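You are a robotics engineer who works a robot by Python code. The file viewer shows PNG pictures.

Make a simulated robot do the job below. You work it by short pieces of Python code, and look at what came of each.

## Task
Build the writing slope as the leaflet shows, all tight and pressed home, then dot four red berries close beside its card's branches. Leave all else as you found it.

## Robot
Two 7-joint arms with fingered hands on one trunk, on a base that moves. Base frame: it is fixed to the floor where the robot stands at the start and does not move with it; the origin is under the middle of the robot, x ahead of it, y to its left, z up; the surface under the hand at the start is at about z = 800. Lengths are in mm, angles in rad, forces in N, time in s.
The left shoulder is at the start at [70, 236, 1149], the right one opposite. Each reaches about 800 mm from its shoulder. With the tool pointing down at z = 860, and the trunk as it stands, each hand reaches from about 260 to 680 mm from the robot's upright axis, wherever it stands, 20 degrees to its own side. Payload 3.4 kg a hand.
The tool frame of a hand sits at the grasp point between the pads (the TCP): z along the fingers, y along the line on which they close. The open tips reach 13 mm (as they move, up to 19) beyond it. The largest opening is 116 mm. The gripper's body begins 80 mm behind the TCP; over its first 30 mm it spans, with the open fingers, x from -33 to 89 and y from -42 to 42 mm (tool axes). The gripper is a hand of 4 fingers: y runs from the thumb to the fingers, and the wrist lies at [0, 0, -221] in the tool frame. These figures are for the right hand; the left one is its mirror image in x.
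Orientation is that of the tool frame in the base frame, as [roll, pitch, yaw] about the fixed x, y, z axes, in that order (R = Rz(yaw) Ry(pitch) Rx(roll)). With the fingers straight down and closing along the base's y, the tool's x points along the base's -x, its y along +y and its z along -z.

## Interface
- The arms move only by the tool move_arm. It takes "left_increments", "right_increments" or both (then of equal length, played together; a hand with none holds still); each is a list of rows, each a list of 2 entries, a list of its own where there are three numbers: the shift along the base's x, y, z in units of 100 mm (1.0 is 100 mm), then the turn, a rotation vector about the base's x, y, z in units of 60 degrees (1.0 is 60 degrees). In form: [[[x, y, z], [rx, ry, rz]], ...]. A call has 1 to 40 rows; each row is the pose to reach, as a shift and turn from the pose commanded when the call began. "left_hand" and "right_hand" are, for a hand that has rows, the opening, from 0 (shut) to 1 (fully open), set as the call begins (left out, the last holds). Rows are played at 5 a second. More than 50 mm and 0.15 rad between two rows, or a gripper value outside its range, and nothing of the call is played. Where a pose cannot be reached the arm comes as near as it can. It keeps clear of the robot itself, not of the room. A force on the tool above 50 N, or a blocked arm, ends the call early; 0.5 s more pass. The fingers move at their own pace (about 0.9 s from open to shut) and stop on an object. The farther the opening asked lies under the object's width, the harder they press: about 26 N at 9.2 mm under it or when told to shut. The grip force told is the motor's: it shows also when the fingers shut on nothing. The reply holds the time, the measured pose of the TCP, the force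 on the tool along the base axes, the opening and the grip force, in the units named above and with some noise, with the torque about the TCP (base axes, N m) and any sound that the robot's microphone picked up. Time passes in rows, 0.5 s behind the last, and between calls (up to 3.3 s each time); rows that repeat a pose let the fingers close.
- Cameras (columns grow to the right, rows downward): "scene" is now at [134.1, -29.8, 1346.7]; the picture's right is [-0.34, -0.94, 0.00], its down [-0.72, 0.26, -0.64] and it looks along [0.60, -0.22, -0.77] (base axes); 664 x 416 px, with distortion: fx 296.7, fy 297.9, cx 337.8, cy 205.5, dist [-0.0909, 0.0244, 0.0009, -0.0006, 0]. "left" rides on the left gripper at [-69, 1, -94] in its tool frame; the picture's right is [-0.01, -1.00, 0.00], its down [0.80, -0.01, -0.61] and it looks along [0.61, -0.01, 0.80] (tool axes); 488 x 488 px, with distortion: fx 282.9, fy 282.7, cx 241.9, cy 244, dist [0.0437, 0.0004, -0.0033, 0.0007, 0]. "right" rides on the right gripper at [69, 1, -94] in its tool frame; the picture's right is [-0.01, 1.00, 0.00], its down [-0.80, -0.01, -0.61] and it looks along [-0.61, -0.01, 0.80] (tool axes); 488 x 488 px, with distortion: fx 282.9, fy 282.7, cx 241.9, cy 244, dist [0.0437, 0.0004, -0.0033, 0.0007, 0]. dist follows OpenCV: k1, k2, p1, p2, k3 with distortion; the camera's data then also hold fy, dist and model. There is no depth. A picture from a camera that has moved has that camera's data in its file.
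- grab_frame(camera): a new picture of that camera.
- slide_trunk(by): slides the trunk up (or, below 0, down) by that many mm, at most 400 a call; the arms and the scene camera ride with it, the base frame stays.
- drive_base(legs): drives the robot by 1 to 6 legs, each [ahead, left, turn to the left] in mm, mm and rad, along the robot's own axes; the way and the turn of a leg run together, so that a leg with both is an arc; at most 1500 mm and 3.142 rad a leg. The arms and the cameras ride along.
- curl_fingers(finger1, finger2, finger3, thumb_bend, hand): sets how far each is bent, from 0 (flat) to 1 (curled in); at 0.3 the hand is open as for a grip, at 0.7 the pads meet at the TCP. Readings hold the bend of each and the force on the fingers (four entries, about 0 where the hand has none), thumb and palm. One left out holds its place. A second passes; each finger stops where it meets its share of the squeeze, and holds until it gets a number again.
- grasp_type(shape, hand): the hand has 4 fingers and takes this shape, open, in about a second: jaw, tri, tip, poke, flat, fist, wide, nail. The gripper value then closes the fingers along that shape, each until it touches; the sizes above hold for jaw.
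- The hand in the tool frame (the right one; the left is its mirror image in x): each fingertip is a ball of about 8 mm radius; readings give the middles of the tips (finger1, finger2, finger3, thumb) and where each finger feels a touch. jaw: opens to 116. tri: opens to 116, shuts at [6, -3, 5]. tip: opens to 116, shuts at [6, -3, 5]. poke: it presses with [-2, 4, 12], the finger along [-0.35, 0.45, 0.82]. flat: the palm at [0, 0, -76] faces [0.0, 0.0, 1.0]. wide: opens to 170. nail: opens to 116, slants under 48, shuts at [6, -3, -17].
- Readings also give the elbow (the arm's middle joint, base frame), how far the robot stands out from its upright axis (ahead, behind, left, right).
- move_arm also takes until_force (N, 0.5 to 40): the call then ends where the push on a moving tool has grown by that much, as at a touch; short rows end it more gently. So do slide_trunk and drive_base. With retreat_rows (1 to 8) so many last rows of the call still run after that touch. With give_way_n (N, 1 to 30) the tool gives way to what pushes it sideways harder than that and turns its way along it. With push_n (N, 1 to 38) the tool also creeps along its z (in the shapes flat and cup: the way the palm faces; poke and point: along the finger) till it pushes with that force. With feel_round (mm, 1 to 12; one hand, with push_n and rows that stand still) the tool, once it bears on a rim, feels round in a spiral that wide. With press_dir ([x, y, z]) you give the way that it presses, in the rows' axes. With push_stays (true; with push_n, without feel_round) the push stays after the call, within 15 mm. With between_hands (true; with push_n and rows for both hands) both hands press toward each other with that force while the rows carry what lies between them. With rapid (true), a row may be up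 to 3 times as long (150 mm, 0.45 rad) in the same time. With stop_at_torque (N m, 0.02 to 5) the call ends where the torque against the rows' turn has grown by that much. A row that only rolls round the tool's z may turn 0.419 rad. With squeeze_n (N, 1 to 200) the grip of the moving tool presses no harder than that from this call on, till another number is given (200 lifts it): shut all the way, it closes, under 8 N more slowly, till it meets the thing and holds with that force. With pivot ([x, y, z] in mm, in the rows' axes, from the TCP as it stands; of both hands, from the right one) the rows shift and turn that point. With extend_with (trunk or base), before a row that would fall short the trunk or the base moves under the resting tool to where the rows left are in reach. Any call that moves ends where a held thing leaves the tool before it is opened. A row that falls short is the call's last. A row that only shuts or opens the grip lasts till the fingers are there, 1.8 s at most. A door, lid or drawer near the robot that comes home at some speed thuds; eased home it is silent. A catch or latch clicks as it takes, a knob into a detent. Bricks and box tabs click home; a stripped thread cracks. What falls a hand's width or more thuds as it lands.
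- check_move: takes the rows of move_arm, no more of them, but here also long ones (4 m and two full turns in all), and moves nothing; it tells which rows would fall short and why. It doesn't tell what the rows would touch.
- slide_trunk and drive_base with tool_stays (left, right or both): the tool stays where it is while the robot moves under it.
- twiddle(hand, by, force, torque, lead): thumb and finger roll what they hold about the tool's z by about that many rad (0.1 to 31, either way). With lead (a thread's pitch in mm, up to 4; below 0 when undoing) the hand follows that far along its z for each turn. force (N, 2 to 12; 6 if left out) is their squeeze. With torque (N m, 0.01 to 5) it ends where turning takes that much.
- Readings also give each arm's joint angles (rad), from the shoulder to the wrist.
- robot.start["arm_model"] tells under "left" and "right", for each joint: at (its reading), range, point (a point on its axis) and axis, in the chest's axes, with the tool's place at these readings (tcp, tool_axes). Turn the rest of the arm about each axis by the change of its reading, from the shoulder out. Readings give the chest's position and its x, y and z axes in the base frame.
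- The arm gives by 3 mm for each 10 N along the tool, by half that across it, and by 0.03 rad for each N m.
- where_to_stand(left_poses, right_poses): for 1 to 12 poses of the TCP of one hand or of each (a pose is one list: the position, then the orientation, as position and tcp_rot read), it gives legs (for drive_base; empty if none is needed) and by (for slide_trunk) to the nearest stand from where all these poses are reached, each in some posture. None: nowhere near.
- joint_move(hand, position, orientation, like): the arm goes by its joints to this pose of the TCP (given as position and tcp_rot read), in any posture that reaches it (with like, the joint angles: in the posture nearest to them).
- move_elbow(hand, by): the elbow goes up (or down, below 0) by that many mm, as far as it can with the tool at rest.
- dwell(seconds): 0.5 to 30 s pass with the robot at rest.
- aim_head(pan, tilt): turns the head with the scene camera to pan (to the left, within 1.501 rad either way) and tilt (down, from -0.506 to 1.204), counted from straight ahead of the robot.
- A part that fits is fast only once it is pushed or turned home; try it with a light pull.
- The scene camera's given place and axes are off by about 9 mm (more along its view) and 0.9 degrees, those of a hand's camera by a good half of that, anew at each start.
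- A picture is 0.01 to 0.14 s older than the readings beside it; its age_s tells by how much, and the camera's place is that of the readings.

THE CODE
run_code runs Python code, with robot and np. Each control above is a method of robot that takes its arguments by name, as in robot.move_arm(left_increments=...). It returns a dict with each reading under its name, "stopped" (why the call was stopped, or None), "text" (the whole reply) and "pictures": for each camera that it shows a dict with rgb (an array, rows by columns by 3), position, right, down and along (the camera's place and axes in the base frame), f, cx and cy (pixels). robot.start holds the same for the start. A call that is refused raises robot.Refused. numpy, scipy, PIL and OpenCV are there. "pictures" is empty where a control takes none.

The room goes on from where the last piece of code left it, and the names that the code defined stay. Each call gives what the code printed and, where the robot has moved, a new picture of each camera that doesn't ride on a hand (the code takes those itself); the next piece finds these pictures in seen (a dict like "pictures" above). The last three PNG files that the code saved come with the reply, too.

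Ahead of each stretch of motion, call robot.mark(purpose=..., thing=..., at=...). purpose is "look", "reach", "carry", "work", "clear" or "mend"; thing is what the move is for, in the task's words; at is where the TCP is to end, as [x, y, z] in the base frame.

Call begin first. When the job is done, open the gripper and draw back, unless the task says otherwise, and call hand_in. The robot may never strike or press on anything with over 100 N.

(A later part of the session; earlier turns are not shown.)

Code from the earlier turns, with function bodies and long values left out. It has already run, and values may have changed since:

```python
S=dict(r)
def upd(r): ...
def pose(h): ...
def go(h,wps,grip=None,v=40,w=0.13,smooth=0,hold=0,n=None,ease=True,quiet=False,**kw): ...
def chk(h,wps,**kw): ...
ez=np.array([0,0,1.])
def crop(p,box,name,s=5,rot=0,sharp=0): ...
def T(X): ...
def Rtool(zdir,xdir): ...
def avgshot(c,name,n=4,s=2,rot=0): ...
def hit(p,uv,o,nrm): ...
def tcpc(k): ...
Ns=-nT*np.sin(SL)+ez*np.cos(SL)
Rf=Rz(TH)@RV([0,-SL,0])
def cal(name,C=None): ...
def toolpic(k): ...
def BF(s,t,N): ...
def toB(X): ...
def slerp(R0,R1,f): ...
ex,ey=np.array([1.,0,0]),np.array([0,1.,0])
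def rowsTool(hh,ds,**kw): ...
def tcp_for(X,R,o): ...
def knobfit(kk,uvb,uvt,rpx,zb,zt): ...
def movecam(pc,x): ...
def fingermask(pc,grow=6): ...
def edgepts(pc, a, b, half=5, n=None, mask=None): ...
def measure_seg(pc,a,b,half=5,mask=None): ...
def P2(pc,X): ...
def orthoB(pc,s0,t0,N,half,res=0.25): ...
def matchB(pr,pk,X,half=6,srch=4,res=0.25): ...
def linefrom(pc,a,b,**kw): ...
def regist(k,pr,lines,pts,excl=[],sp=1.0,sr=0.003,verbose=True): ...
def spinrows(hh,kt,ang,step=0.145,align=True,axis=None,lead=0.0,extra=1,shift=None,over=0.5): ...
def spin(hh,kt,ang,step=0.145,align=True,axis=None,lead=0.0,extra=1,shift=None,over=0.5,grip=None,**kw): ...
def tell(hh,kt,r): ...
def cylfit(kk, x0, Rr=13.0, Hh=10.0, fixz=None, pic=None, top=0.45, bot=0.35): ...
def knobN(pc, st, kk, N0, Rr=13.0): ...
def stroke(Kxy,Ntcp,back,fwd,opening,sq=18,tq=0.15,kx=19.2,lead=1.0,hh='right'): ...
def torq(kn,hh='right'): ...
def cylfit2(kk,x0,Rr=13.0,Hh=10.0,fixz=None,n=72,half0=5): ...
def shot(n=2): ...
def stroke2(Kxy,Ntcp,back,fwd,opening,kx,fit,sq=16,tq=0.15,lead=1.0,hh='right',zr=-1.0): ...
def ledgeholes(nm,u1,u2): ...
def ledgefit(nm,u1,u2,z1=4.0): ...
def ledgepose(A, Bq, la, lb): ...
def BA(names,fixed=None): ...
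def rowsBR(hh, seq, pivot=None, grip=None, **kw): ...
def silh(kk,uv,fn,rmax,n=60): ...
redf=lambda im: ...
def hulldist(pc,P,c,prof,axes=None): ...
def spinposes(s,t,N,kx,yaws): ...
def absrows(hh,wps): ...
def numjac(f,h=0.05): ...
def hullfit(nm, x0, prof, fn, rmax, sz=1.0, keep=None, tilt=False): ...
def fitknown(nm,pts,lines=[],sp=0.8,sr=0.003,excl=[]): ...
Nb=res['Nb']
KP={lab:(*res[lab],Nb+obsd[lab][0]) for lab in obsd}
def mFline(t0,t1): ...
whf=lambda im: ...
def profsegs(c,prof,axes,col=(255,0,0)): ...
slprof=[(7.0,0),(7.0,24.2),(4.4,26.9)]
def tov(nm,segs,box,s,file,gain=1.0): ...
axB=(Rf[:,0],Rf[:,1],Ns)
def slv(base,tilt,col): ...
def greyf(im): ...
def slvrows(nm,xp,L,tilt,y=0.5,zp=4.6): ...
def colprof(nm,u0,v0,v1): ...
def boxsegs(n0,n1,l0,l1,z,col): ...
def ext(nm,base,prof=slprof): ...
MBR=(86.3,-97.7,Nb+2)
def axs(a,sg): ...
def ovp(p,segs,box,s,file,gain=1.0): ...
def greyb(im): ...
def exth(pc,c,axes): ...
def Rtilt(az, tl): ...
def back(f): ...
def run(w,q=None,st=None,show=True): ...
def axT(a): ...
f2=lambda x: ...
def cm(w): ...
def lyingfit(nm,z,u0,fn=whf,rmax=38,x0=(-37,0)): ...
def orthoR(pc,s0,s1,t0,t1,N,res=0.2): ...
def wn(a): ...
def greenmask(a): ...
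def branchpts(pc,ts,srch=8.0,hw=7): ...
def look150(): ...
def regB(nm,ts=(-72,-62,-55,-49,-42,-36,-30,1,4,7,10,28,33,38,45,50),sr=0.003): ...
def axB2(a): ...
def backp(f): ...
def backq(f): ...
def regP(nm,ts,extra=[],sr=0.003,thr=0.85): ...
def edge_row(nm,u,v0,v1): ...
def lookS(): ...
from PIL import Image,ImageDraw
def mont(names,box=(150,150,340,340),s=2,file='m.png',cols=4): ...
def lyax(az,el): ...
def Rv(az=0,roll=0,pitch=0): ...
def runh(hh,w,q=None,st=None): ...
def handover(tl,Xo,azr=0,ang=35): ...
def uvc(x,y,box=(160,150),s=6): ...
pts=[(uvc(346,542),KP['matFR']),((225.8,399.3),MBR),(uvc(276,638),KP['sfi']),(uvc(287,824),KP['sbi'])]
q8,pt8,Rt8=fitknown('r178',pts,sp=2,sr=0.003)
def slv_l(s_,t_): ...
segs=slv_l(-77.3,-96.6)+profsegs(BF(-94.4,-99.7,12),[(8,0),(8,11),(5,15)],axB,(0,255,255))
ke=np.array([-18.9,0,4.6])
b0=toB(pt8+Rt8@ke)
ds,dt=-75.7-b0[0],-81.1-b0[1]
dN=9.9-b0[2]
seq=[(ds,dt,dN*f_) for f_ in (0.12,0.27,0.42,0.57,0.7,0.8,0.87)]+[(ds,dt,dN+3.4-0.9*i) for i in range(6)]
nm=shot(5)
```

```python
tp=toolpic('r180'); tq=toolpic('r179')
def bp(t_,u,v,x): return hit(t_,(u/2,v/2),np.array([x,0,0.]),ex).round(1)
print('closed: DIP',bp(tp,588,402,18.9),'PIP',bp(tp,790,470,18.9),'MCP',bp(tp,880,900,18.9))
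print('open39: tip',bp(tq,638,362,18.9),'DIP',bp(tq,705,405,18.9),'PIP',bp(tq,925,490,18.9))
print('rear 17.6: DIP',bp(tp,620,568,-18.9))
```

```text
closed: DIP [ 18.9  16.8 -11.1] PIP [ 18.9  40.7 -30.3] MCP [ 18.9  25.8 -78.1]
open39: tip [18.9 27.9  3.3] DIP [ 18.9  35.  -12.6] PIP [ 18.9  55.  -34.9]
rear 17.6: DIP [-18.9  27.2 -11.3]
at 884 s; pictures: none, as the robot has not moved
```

```python
def handcaps(hh,p,R,yb_used,yb_other):
    m=1 if hh=='right' else -1; C=[]
    for x,yb in ((-18.9*m,yb_used),(18.9*m,yb_other)):
        for sg in (1,-1):
            f=np.clip((yb-6)/22,0,2)
            J=[(yb,4.3),(yb+10.4-3.3*f,-11.1-1.5*f),(yb+34.3-7.2*f,-30.3-4.6*f),(27,-78)]
            J=[np.array([x,sg*a,b]) for a,b in J]
            C+=[(J[0],J[1],8.3),(J[1],J[2],10),(J[2],J[3],13.5),(J[0]+np.array([0,0,5.]),J[0]+np.array([0,0,5.1]),5)]
    for y in (-12,12): C.append((np.array([0,y,-108.]),np.array([0,y,-125.]),36))
    C.append((np.array([0,0,-125.]),np.array([0,0,-230.]),46))
    C.append((np.array([72*m,0,-97.]),np.array([30*m,0,-140.]),20))
    return [(p+R@a,p+R@b,r_) for a,b,r_ in C]
def cappts(C,n=8): 
    return np.concatenate([np.c_[np.linspace(a,b,n),np.full(n,r_)] for a,b,r_ in C])
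def gap(C1,C2):
    A,Bq=cappts(C1),cappts(C2); D=np.linalg.norm(A[:,None,:3]-Bq[None,:,:3],axis=2)-A[:,None,3]-Bq[None,:,3]
    i,j=np.unravel_index(D.argmin(),D.shape); return round(D.min(),1),i//8,j//8
OBS=[(BF(99.4,34.5,2),BF(99.4,34.5,22.5),7),(BF(-44.3,-50,5),BF(-44.3,-50,20),14),(BF(-44.3,50,5),BF(-44.3,50,20),14),(BF(-94,-100,12),BF(-94,-100,20),8),(BF(-94,100,12),BF(-94,100,20),8)]
def low(C):
    A=cappts(C); Q=np.array([toB(a[:3]) for a in A]); ins=(abs(Q[:,0])<114+A[:,3])&(abs(Q[:,1])<140+A[:,3]); return round((Q[ins,2]-A[ins,3]).min()-4.9,1)
ke=np.array([-18.9,-1.0,5.3]); kl=np.array([18.9,0,5.5])
for tl,azr,ang,Xo in ((50,8,35,BF(25,0,70)),(50,8,42,BF(25,0,70)),(50,8,50,BF(25,0,70))):
    (pr_,Rr_),Rl_=handover(tl,Xo,azr,ang); pl_=tcp_for(Xo,Rl_,kl)
    CR=handcaps('right',pr_,Rr_,18,5.5)
    print(tl,azr,ang,'right low',low(CR),gap(CR,OBS))
    for d_,ybl in (((0,0),(12,5.5)),((0,0),(22,22)),((8,11),(24,24)),((16,22),(24,24)),((25,35),(24,24)),((0,15),(24,24)),((0,30),(24,24))):
        CL=handcaps('left',pl_-Rl_[:,0]*d_[0]-Rl_[:,2]*d_[1],Rl_,*ybl); print('   ',d_,ybl,gap(CL,CR),low(CL),gap(CL,OBS)[0])
    CL=handcaps('left',pl_,Rl_,12,5.5)
    print('   withdraw',[gap(CL,handcaps('right',pr_-Rr_[:,2]*d_,Rr_,26,26))[0] for d_ in (0,8,16,25,40)])
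p0,R0=pose('right')
run([(p0+Ns*45,R0),(pr_,Rr_)]); runh('left',[(pl_-Rl_[:,0]*25-Rl_[:,2]*35,Rl_),(pl_,Rl_),(tcp_for(BF(99.35,-34.5,Nb),Rv(180),np.array([18.7,0,19])),Rv(180))]);
```

```text
50 8 35 right low 39.8 (np.float64(31.2), np.int64(14), np.int64(1))
    (0, 0) (12, 5.5) (np.float64(0.7), np.int64(5), np.int64(0)) 35.2 39.1
    (0, 0) (22, 22) (np.float64(6.5), np.int64(5), np.int64(1)) 29.1 32.3
    (8, 11) (24, 24) (np.float64(9.2), np.int64(4), np.int64(0)) 32.6 37.5
    (16, 22) (24, 24) (np.float64(12.1), np.int64(0), np.int64(3)) 36.8 39.6
    (25, 35) (24, 24) (np.float64(21.8), np.int64(0), np.int64(3)) 42.0 46.0
    (0, 15) (24, 24) (np.float64(4.3), np.int64(4), np.int64(1)) 39.9 42.6
    (0, 30) (24, 24) (np.float64(2.0), np.int64(4), np.int64(1)) 51.3 54.8
   withdraw [np.float64(3.4), np.float64(2.2), np.float64(2.5), np.float64(6.1), np.float64(15.5)]
50 8 42 right low 39.8 (np.float64(31.2), np.int64(14), np.int64(1))
    (0, 0) (12, 5.5) (np.float64(-0.6), np.int64(5), np.int64(1)) 36.7 39.6
    (0, 0) (22, 22) (np.float64(4.6), np.int64(5), np.int64(1)) 29.6 35.7
    (8, 11) (24, 24) (np.float64(8.8), np.int64(4), np.int64(0)) 33.3 39.1
    (16, 22) (24, 24) (np.float64(11.9), np.int64(0), np.int64(3)) 37.9 40.5
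    (25, 35) (24, 24) (np.float64(21.8), np.int64(0), np.int64(3)) 43.6 46.3
    (0, 15) (24, 24) (np.float64(2.3), np.int64(4), np.int64(1)) 40.2 45.4
    (0, 30) (24, 24) (np.float64(-0.1), np.int64(4), np.int64(1)) 51.7 57.3
   withdraw [np.float64(3.3), np.float64(1.3), np.float64(0.7), np.float64(3.6), np.float64(12.3)]
50 8 50 right low 39.8 (np.float64(31.2), np.int64(14), np.int64(1))
    (0, 0) (12, 5.5) (np.float64(-2.6), np.int64(5), np.int64(1)) 38.8 38.7
    (0, 0) (22, 22) (np.float64(1.5), np.int64(6), np.int64(2)) 30.7 34.6
    (8, 11) (24, 24) (np.float64(6.6), np.int64(5), np.int64(1)) 34.8 41.7
    (16, 22) (24, 24) (np.float64(11.1), np.int64(4), np.int64(0)) 39.9 43.4
    (25, 35) (24, 24) (np.float64(20.3), np.int64(4), np.int64(1)) 46.2 48.5
    (0, 15) (24, 24) (np.float64(0.0), np.int64(4), np.int64(1)) 41.2 44.5
    (0, 30) (24, 24) (np.float64(-2.8), np.int64(4), np.int64(1)) 52.7 56.5
   withdraw [np.float64(-0.5), np.float64(0.1), np.float64(-1.2), np.float64(0.5), np.float64(8.1)]
   [ 2.    0.23 -1.87  2.27  1.7  -1.2   0.62] [0.01 0.25] [ 457.  -49. 1262.] wrist [ 324.  200. 1145.]
   [ 1.48  0.79 -1.67  2.3   1.1  -0.67  0.08] [0.02 0.15] [ 450. -193. 1134.] wrist [ 425.  110. 1105.]
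   [ 1.34  1.18 -1.37  2.12 -1.27  0.93 -0.24] [0.01 0.23] [ 169.  652. 1130.] wrist [ 417.  476. 1140.]
   [ 1.3   1.11 -1.4   2.19 -1.42  0.86 -0.09] [0.01 0.32] [ 184.  646. 1120.] wrist [ 408.  439. 1120.]
   [ 1.61  0.42 -1.63  1.79 -1.79  1.41  1.16] [0.01 0.32] [ 332.  531. 1162.] wrist [ 485.  267. 1147.]
at 884 s; pictures: none, as the robot has not moved
```

```python
Xo=BF(25,0,62); kl=np.array([18.9,0,4.6])
(pr_,Rr_),Rl_=handover(50,Xo,8,30); pl_=tcp_for(Xo,Rl_,kl)
CR=handcaps('right',pr_,Rr_,18,5.5)
print([gap(handcaps('left',pl_-Rl_[:,0]*a-Rl_[:,2]*b,Rl_,*y),CR) for (a,b),y in (((0,0),(12,5.5)),((0,0),(22,22)),((8,11),(22,22)),((16,22),(22,22)))])
p0,R0=pose('right')
robot.mark(purpose='mend',thing='white sleeve, over to the left hand',at=[float(v) for v in pr_])
r=rowsBR('right',[(0.3,0,1.5),(0.8,0,4),(1.3,0,8),(2,0.5,14),(3,1,22),(4,2,30)],pivot=ke)
ff=S['right_finger forces']
if ff[1]>5 and ff[2]>5:
    p0,R0=pose('right')
    wps=[(p0+Ns*20+Rf[:,0]*15+Rf[:,1]*12,slerp(R0,Rr_,0.15)),(pr_,Rr_)]
    r=go('right',wps,v=16,w=0.09,smooth=1,hold=1)
nm=shot(5); crop(cal(nm),(180,190,310,320),'c.png',s=7)
```

```text
[(np.float64(1.6), np.int64(5), np.int64(0)), (np.float64(4.1), np.int64(1), np.int64(11)), (np.float64(7.9), np.int64(4), np.int64(0)), (np.float64(10.4), np.int64(0), np.int64(3))]
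t 886 yaw 180 q7 0.607 at [-72.7 -81.9  38.9] F [ 1.  -0.5 -1. ] Mk [-0.019  0.015 -0.017] ff [0.0, 7.7, 8.7, 0.1, 0.0, 0.1] open 5.3 None
right p [368.3, 369.8, 953.7] rot [2.31, 0.256, -2.77] F [-0.8, -0.1, -0.1] M [0.02, -0.02, 0.01] open 5.3 grip 9.3 
   ff [0.1, 7.4, 8.7, 0.0, 0.1, 0.0] q [1.871, 0.682, -2.059, 2.292, 0.979, -0.419, 0.387] elb [485.0, -66.8, 1211.4]
  > right_touch: [-, [-19.6, 13.3, 3.4], [-18.9, -14.0, 2.9], -]
  > right joints allow a turn about the tool's z of: [3.84, -5.585]
at 889 s; pictures: scene, r181.png, c.png
```

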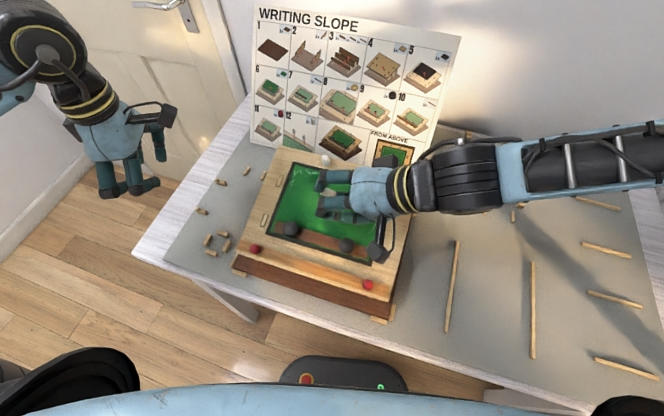

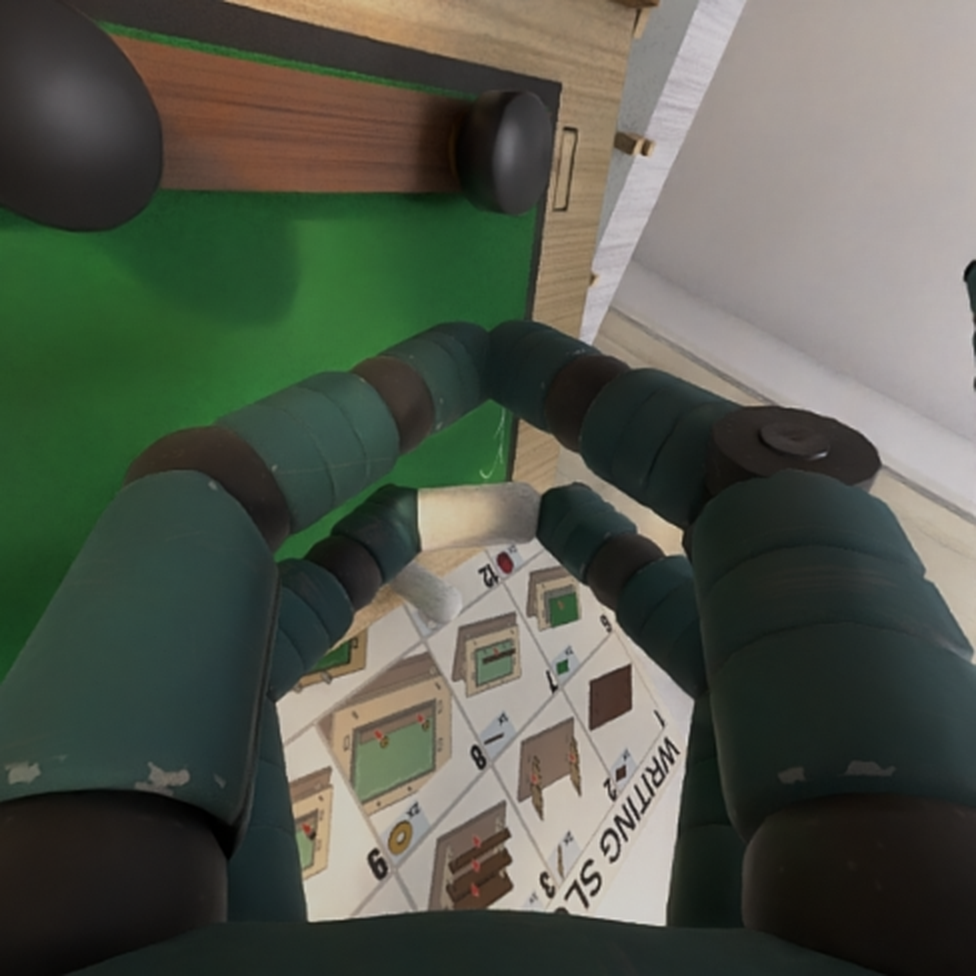

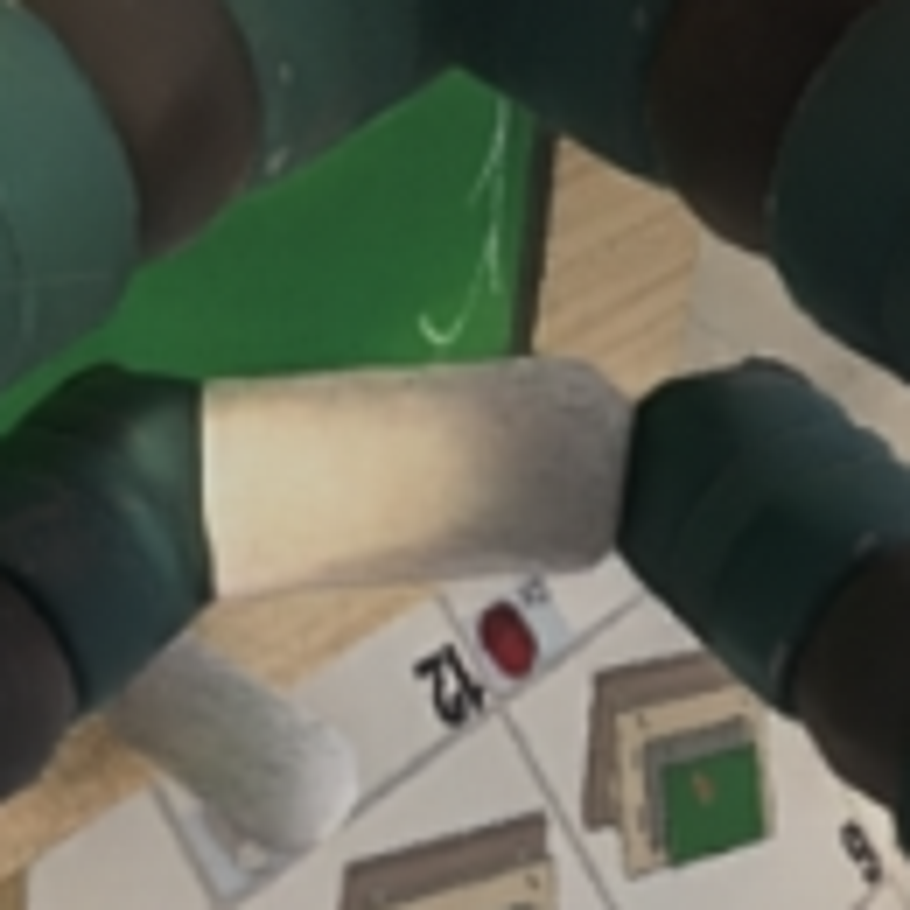

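```python
pr,Rr=pose('right')
eR=np.array([-0.01,0.994,0.105]); bR=np.array([-18.9,-14.6,4.3])
tov('r181',profsegs(bR,slprof,(np.cross(eR,ez)/np.linalg.norm(np.cross(eR,ez)),np.cross(eR,np.cross(eR,ez))/np.linalg.norm(np.cross(eR,ez)),eR)),(195,225,285,290),10,'o.png',1.1)
def leftpose(pr,Rr,ang=30,L=14.0):
    zl=-Rr@eR; xl=-Rr[:,2]*np.cos(np.radians(ang))+Rr[:,0]*np.sin(np.radians(ang)); xl=xl-zl*(xl@zl); xl/=np.linalg.norm(xl)
    Rl=Rtool(zl,xl); return tcp_for(pr+Rr@bR,Rl,np.array([18.9,0,4.3+L])),Rl
pl_,Rl_=leftpose(pr,Rr)
CR=handcaps('right',pr,Rr,18,5.5)
print([gap(handcaps('left',pl_-Rl_[:,0]*a-Rl_[:,2]*b,Rl_,*y),CR) for (a,b),y in (((0,0),(12,5.5)),((0,0),(22,22)),((8,8),(23,23)),((22,20),(23,23)))])
p0,R0=pose('left')
ps=pl_-Rl_[:,0]*24-Rl_[:,2]*22
wl=[(ps-Rl_[:,0]*25-Rl_[:,2]*50,slerp(R0,Rl_,0.85)),(ps,Rl_)]
runh('left',wl)
st=(p0,R0)
for w_ in wl:
    for f_ in (0.25,0.5,0.75,1):
        C=handcaps('left',st[0]+(w_[0]-st[0])*f_,slerp(st[1],w_[1],f_),30,30); A=cappts(C)
        print(gap(C,CR)[0],gap(C,OBS)[0],'max n',max(T(a[:3])[0]+a[3] for a in A).round(),end=' | ')
    st=w_
r=chk('left',wl,v=35,w=0.14,smooth=1)
```

```text
[(np.float64(1.3), np.int64(5), np.int64(0)), (np.float64(5.0), np.int64(1), np.int64(11)), (np.float64(9.8), np.int64(4), np.int64(0)), (np.float64(16.5), np.int64(4), np.int64(0))]
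   [ 1.36  1.18 -1.42  1.89 -0.98  1.12 -0.55] [0.01 0.22] [ 169.  652. 1132.] wrist [ 452.  538. 1126.]
   [ 1.26  1.19 -1.43  2.08 -1.15  0.81 -0.11] [0.   0.44] [ 162.  653. 1119.] wrist [ 419.  490. 1092.]
156.3 127.2 max n 491.0 | 114.0 113.0 max n 532.0 | 86.8 96.3 max n 548.0 | 53.1 60.5 max n 543.0 | 43.2 49.8 max n 537.0 | 34.3 39.6 max n 538.0 | 27.2 30.2 max n 537.0 | 23.0 22.6 max n 537.0 | 18 rows: every row is in reach
left fingertips at the last pose, as now bent (base frame): [[373.0, 456.0, 937.0], [357.0, 427.0, 957.0], [396.0, 425.0, 984.0], [412.0, 453.0, 964.0]]
at 889 s; pictures: scene, o.png
```

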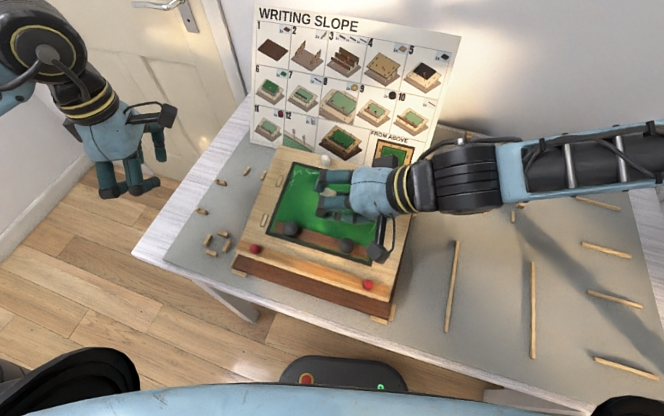

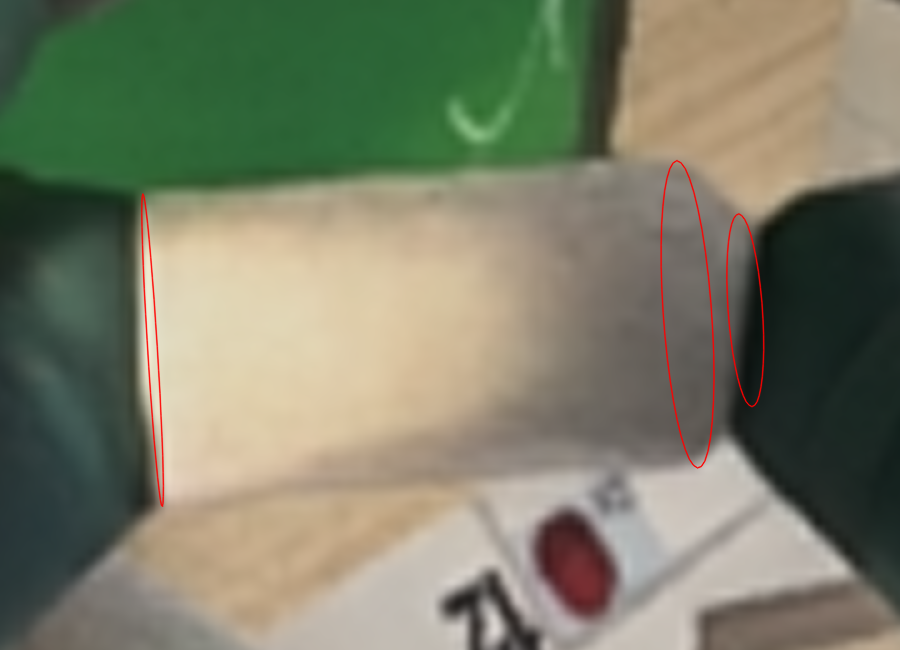

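```python
robot.mark(purpose='reach',thing='white sleeve in the right hand',at=[float(v) for v in pl_])
r=upd(robot.grasp_type(shape='tip',hand='left'))
r=go('left',wl,grip=0.27,v=35,w=0.14,smooth=1,hold=2)
LN=[68]
def shotL(n=5):
    nm='l%d'%LN[0]; LN[0]+=1; avgshot('left',nm,n=n); return nm
nl=shotL(); nr=shot(5)
def slsegs(base,e,col=(255,0,0)):
    a=np.cross(e,[0.3,0.2,0.9]); a/=np.linalg.norm(a); return profsegs(base,slprof,(a,np.cross(e,a),e),col)
pr,Rr=tcpc(nr)
ovp(cal(nl),slsegs(pr+Rr@bR,Rr@eR),(190,215,300,325),9,'o.png',1.2)
print(S['left_fingertips'],S['right_finger forces'])
```

```text
left p [392.4, 429.5, 949.1] rot [-2.419, -0.527, -2.045] F [-0.1, 0.1, 0.7] M [0.0, 0.03, -0.02] open 30.9 grip 0.1 
   ff [0.0, 0.1, 0.0, 0.0, 0.0, 0.1] q [1.124, 1.19, -1.269, 2.096, -1.201, 0.853, -0.066] elb [9.6, 670.5, 1105.8]
  > left_mean force: [0.06, -0.11, 0.37]
  > right_mean force: [0.02, -0.24, -0.08]
  > right_touch: [-, [-19.9, 14.0, 2.8], [-19.2, -13.8, 3.2], -]
  > left joints allow a turn about the tool's z of: [2.967, -3.142]
[[-19.1, 23.8, 5.0], [19.6, 24.0, 5.3], [18.5, -23.9, 4.8], [-19.0, -23.6, 5.1]] [0.0, 7.4, 8.9, 0.0, 0.0, 0.0]
at 894 s; pictures: scene, l68.png, r182.png, o.png
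```

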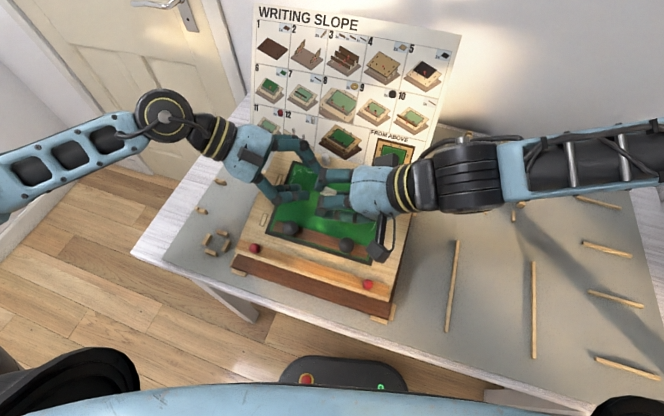

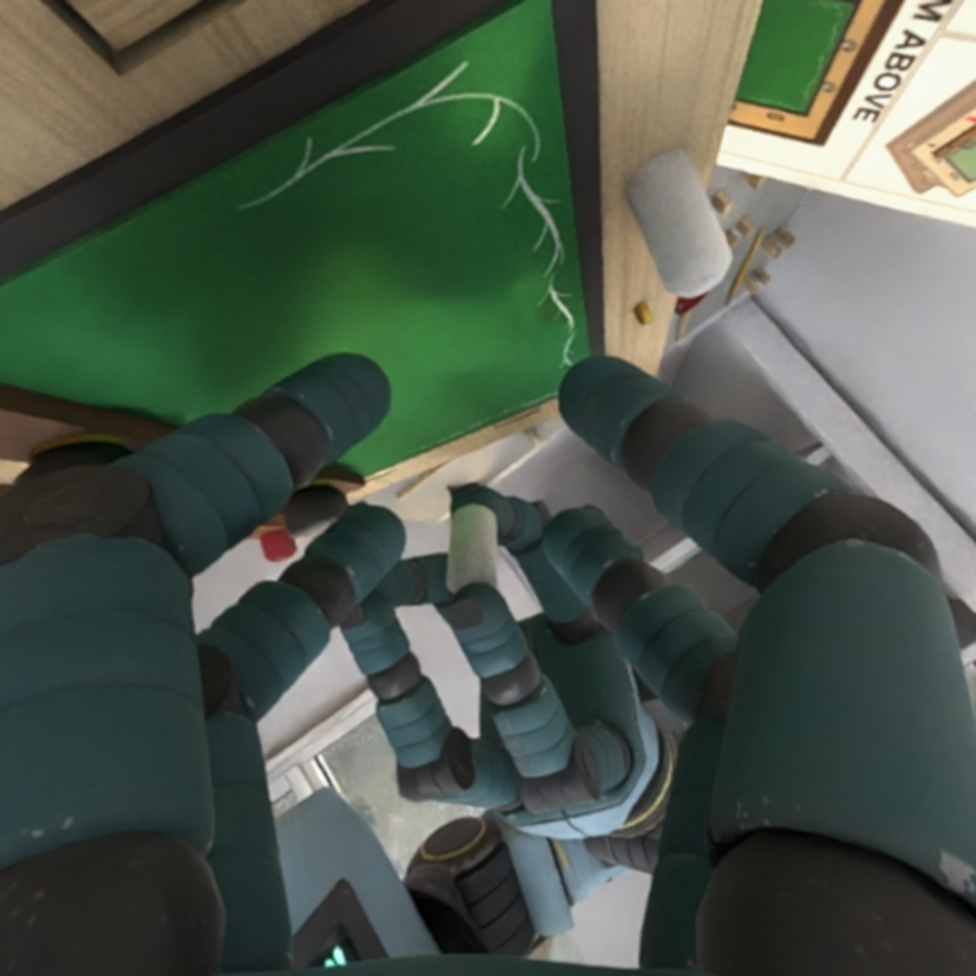

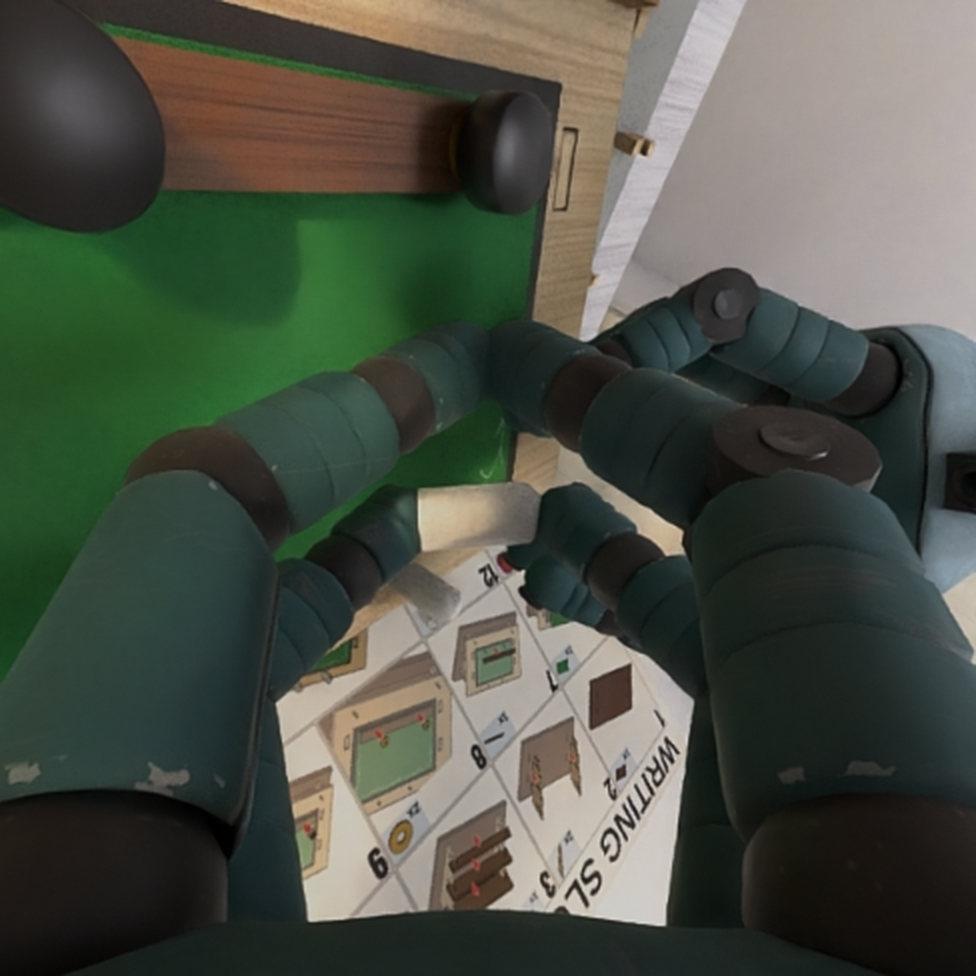

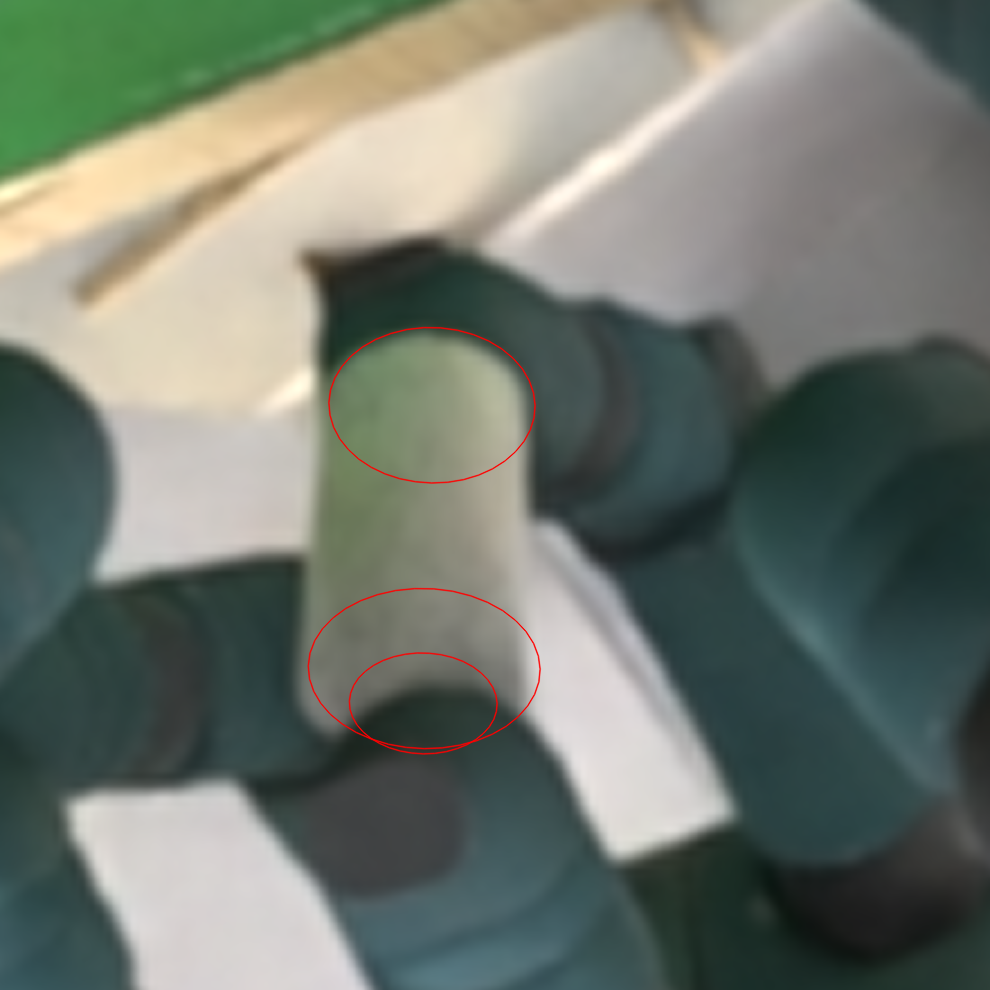

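```python
def sph(pc,c,r_,col=(0,255,255)):
    d=c-pc['position']; d/=np.linalg.norm(d); a=np.cross(d,[0.2,0.3,0.9]); a/=np.linalg.norm(a); b=np.cross(d,a)
    return [(col,[c+r_*(np.cos(x)*a+np.sin(x)*b) for x in np.linspace(0,2*np.pi,33)])]
def both(nl,nr,yb=23.8,boxl=(185,215,295,325),boxr=(195,215,305,325),zb=4.6):
    pl,Rl=tcpc(nl); pr,Rr=tcpc(nr); cl,cr=cal(nl),cal(nr)
    sl=slsegs(pr+Rr@bR,Rr@eR)
    balls=[pl+Rl@np.array([x,y,zb]) for x in (18.9,-18.9) for y in (yb,-yb)]
    a=ovp(cl,sl+sum([sph(cl,c,8) for c in balls[:2]],[]),boxl,7,None,1.3)
    b=ovp(cr,sl+sum([sph(cr,c,8) for c in balls],[]),boxr,7,None,1.6)
    Image.fromarray(np.hstack([a,b])).save('o.png')
    print('sleeve base in left tool',(Rl.T@(pr+Rr@bR-pl)).round(2),'axis',(Rl.T@Rr@eR).round(3))
both(nl,nr)
```

```text
sleeve base in left tool [43.3   0.37 39.69] axis [-0.004  0.005 -1.   ]
at 894 s; pictures: o.png
```

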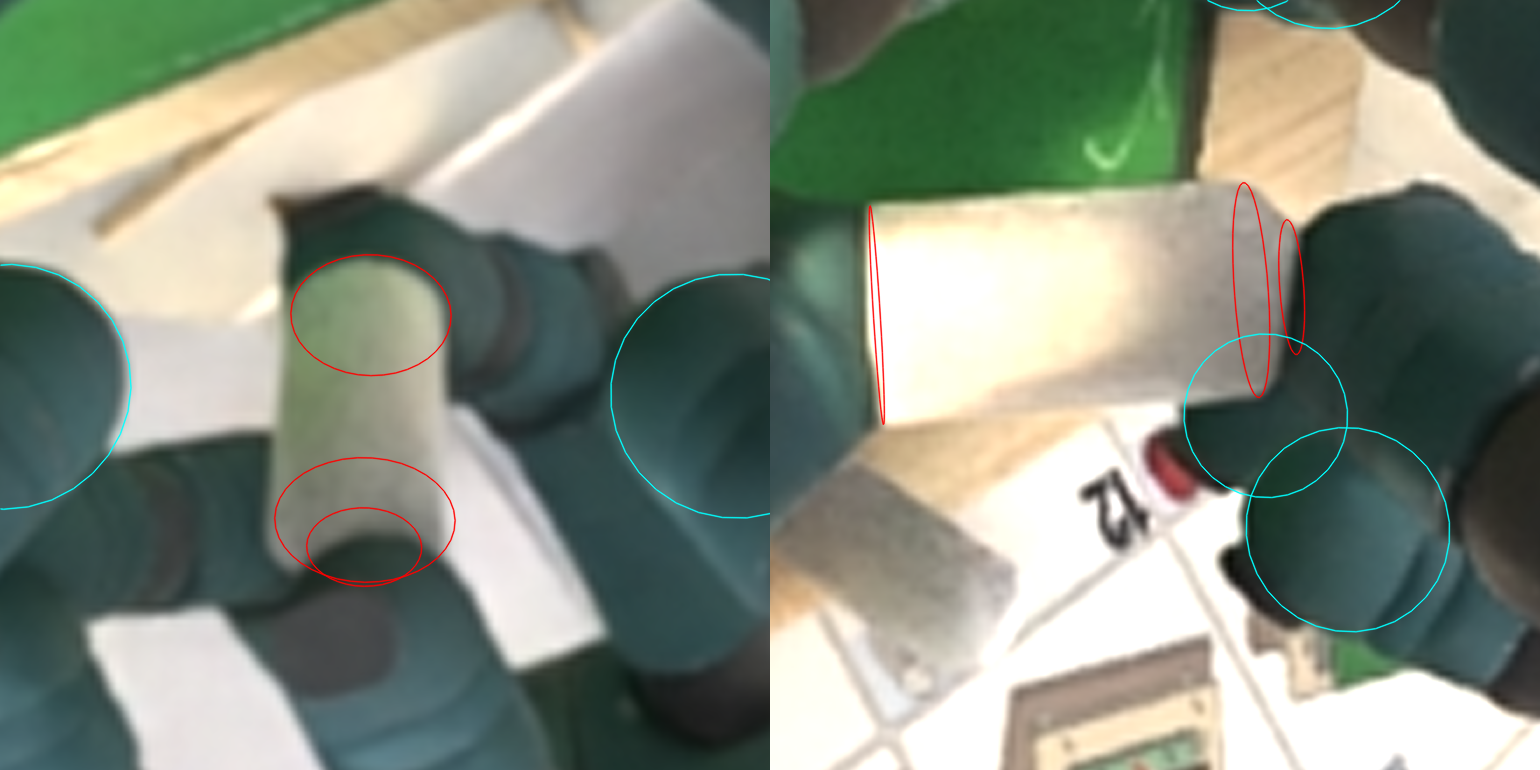

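```python
D=np.array([24.3,0.9,21.4])
r=rowsTool('left',[tuple(D*np.array([f_**1.15,f_,f_**0.85])) for f_ in (0.08,0.24,0.42,0.6,0.76,0.89,0.97,1,1)])
nl=shotL(); nr=shot(5); both(nl,nr)
print(S['left_finger forces'],S['right_finger forces'])
```

```text
left p [390.9, 397.3, 946.1] rot [-2.419, -0.525, -2.047] F [0.3, 0.1, 0.0] M [-0.02, 0.0, 0.0] open 30.9 grip 0.2 
   ff [0.1, 0.0, 0.1, 0.1, 0.1, 0.0] q [1.127, 1.148, -1.297, 2.159, -1.309, 0.808, 0.059] elb [21.9, 667.3, 1101.1]
  > right_touch: [-, [-19.2, 13.3, 2.5], [-18.9, -13.1, 3.2], -]
  > left joints allow a turn about the tool's z of: [2.967, -2.967]
   T [470.  299.6 946.1] F(T) [0.3 0.  0. ] M(T) [-0.02  0.    0.  ]
sleeve base in left tool [20.41 -1.93 19.92] axis [-0.003  0.004 -1.   ]
[0.1, 0.0, 0.1, 0.1, 0.1, 0.0] [0.0, 7.4, 8.9, 0.0, 0.1, 0.0]
at 896 s; pictures: scene, l69.png, r183.png, o.png
```

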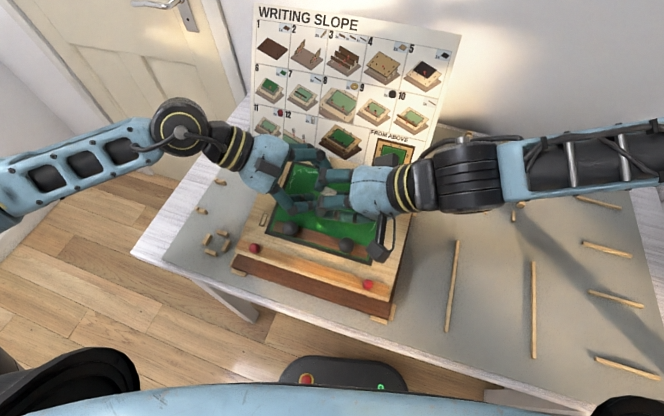

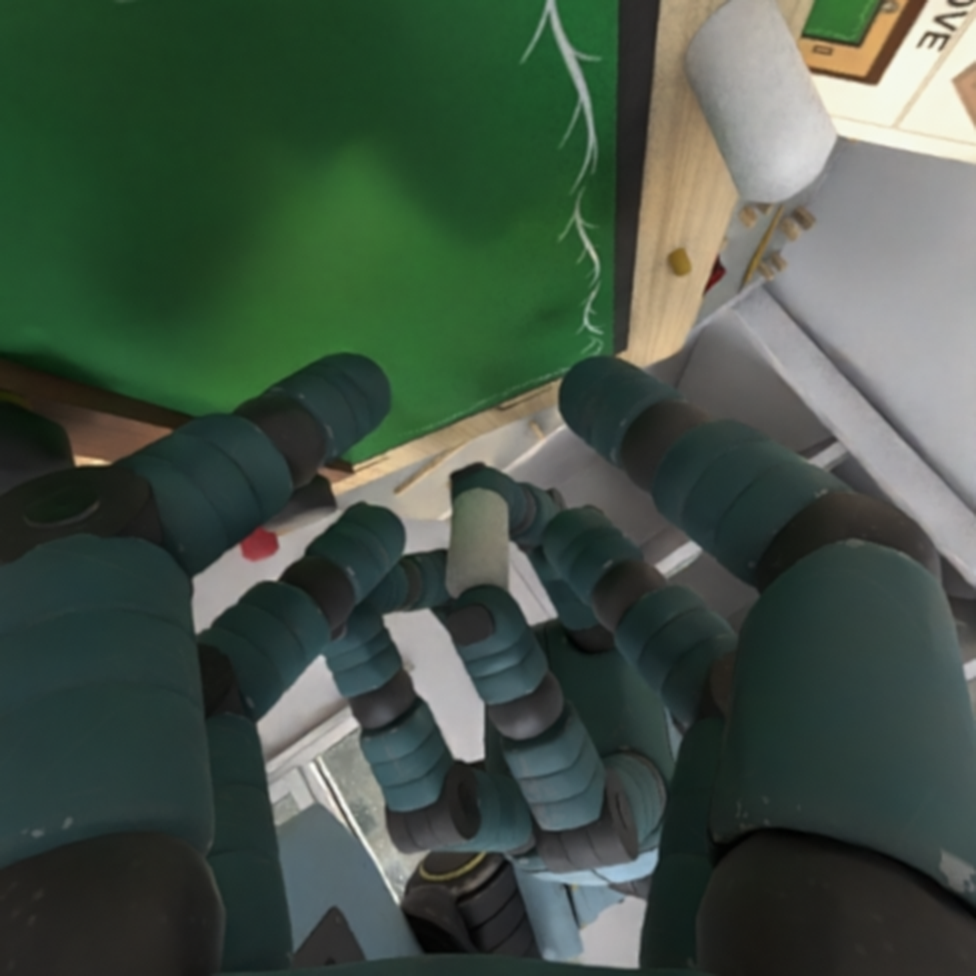

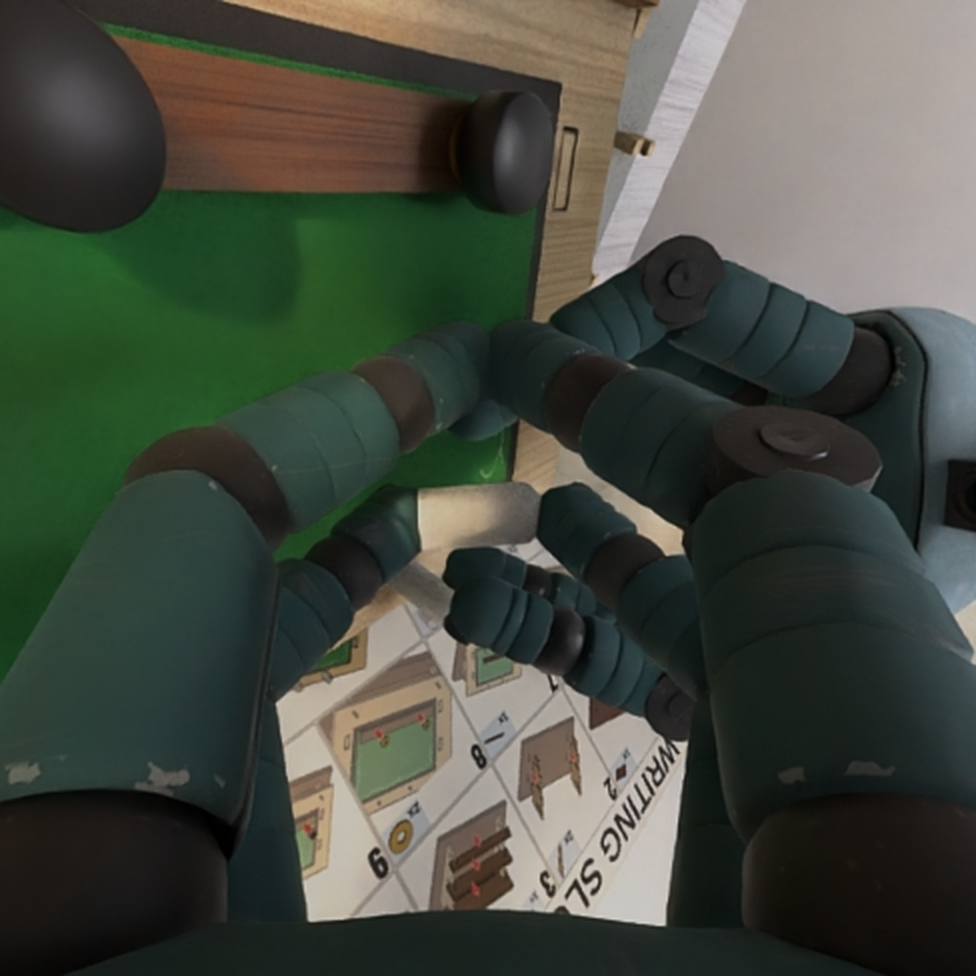

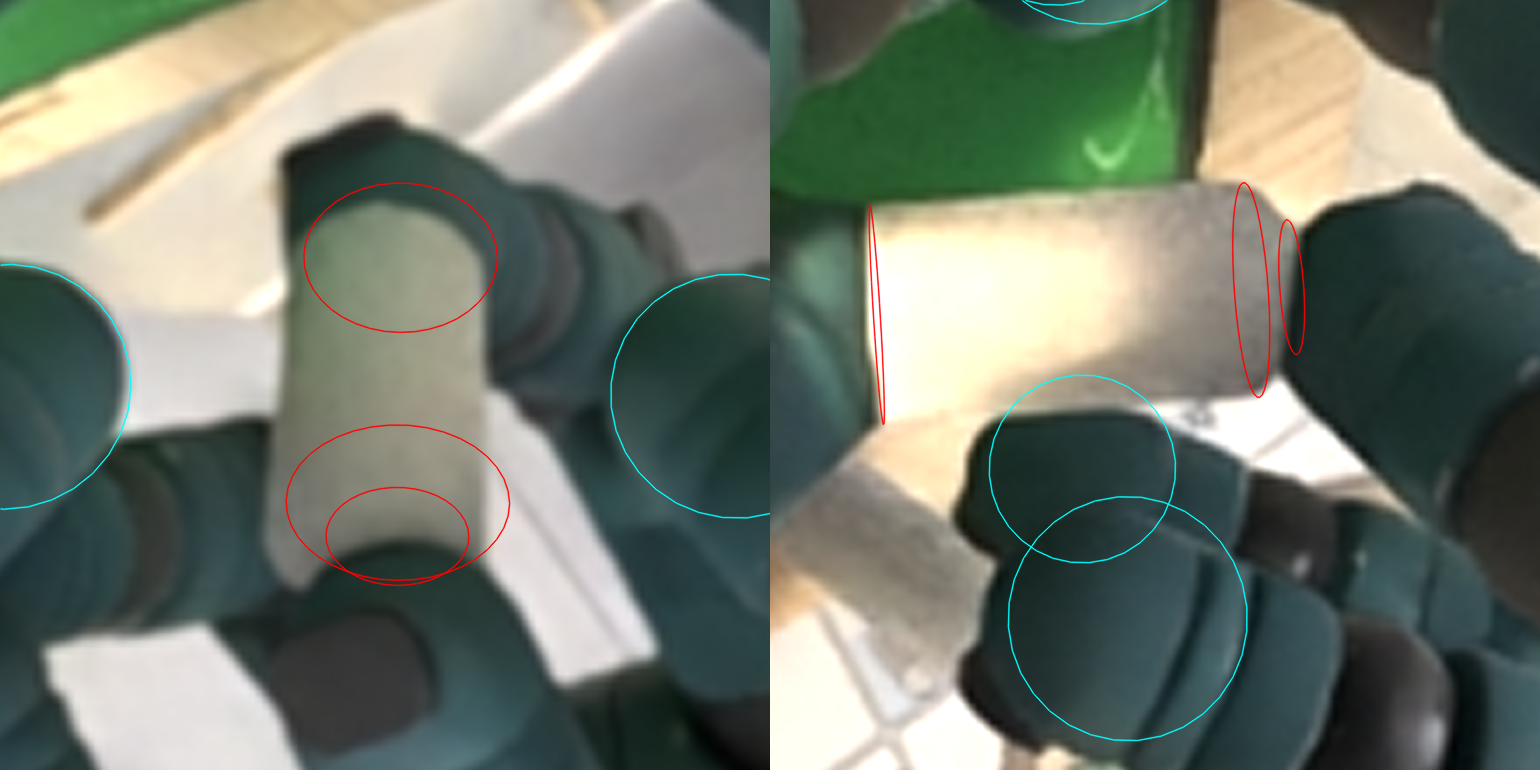

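```python
r=rowsTool('left',[(1.1,-0.25,0.1),(2.1,-0.5,0.2),(2.1,-0.5,0.2)])
nl=shotL(6); nr=shot(6)
def both2(nl,nr,base,yb=23.8,zb=4.6,boxl=(195,225,285,315),boxr=(200,235,290,325),ax=(0,0,-1.0),s=9):
    # the sleeve at 'base' in the left tool frame, and the left fingertips that follow from it in the right one
    tl_,tr_=toolpic(nl),toolpic(nr); pl,Rl=tcpc(nl); pr,Rr=tcpc(nr); Q=Rr.T@Rl; base=np.array(base,float)
    balls=[np.array([x,y,zb]) for x in (18.9,-18.9) for y in (yb,-yb)]
    a=ovp(tl_,slsegs(base,np.array(ax))+sum([sph(tl_,c,8) for c in balls[:2]],[]),boxl,s,None,1.3)
    b=ovp(tr_,slsegs(bR,eR)+sum([sph(tr_,bR+Q@(c-base),8) for c in balls],[]),boxr,s,None,1.7)
    Image.fromarray(np.hstack([a,b])).save('o.png')
both2(nl,nr,(18.9,0,18.4))
```

```text
left p [388.5, 396.2, 945.9] rot [-2.419, -0.525, -2.045] F [-0.8, -0.5, -0.6] M [-0.01, 0.01, -0.01] open 30.9 grip 0.2 
   ff [0.0, 0.0, 0.1, 0.1, 0.1, 0.0] q [1.131, 1.145, -1.297, 2.164, -1.316, 0.808, 0.073] elb [21.5, 671.1, 1100.6]
  > right_touch: [-, [-19.0, 12.5, 3.5], [-19.0, -13.3, 3.3], -]
  > left joints allow a turn about the tool's z of: [2.967, -2.967]
   T [467.4 299.1 945.9] F(T) [-0.9 -0.3 -0.6] M(T) [-0.01  0.01 -0.01]
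at 897 s; pictures: scene, l70.png, r184.png, o.png
```

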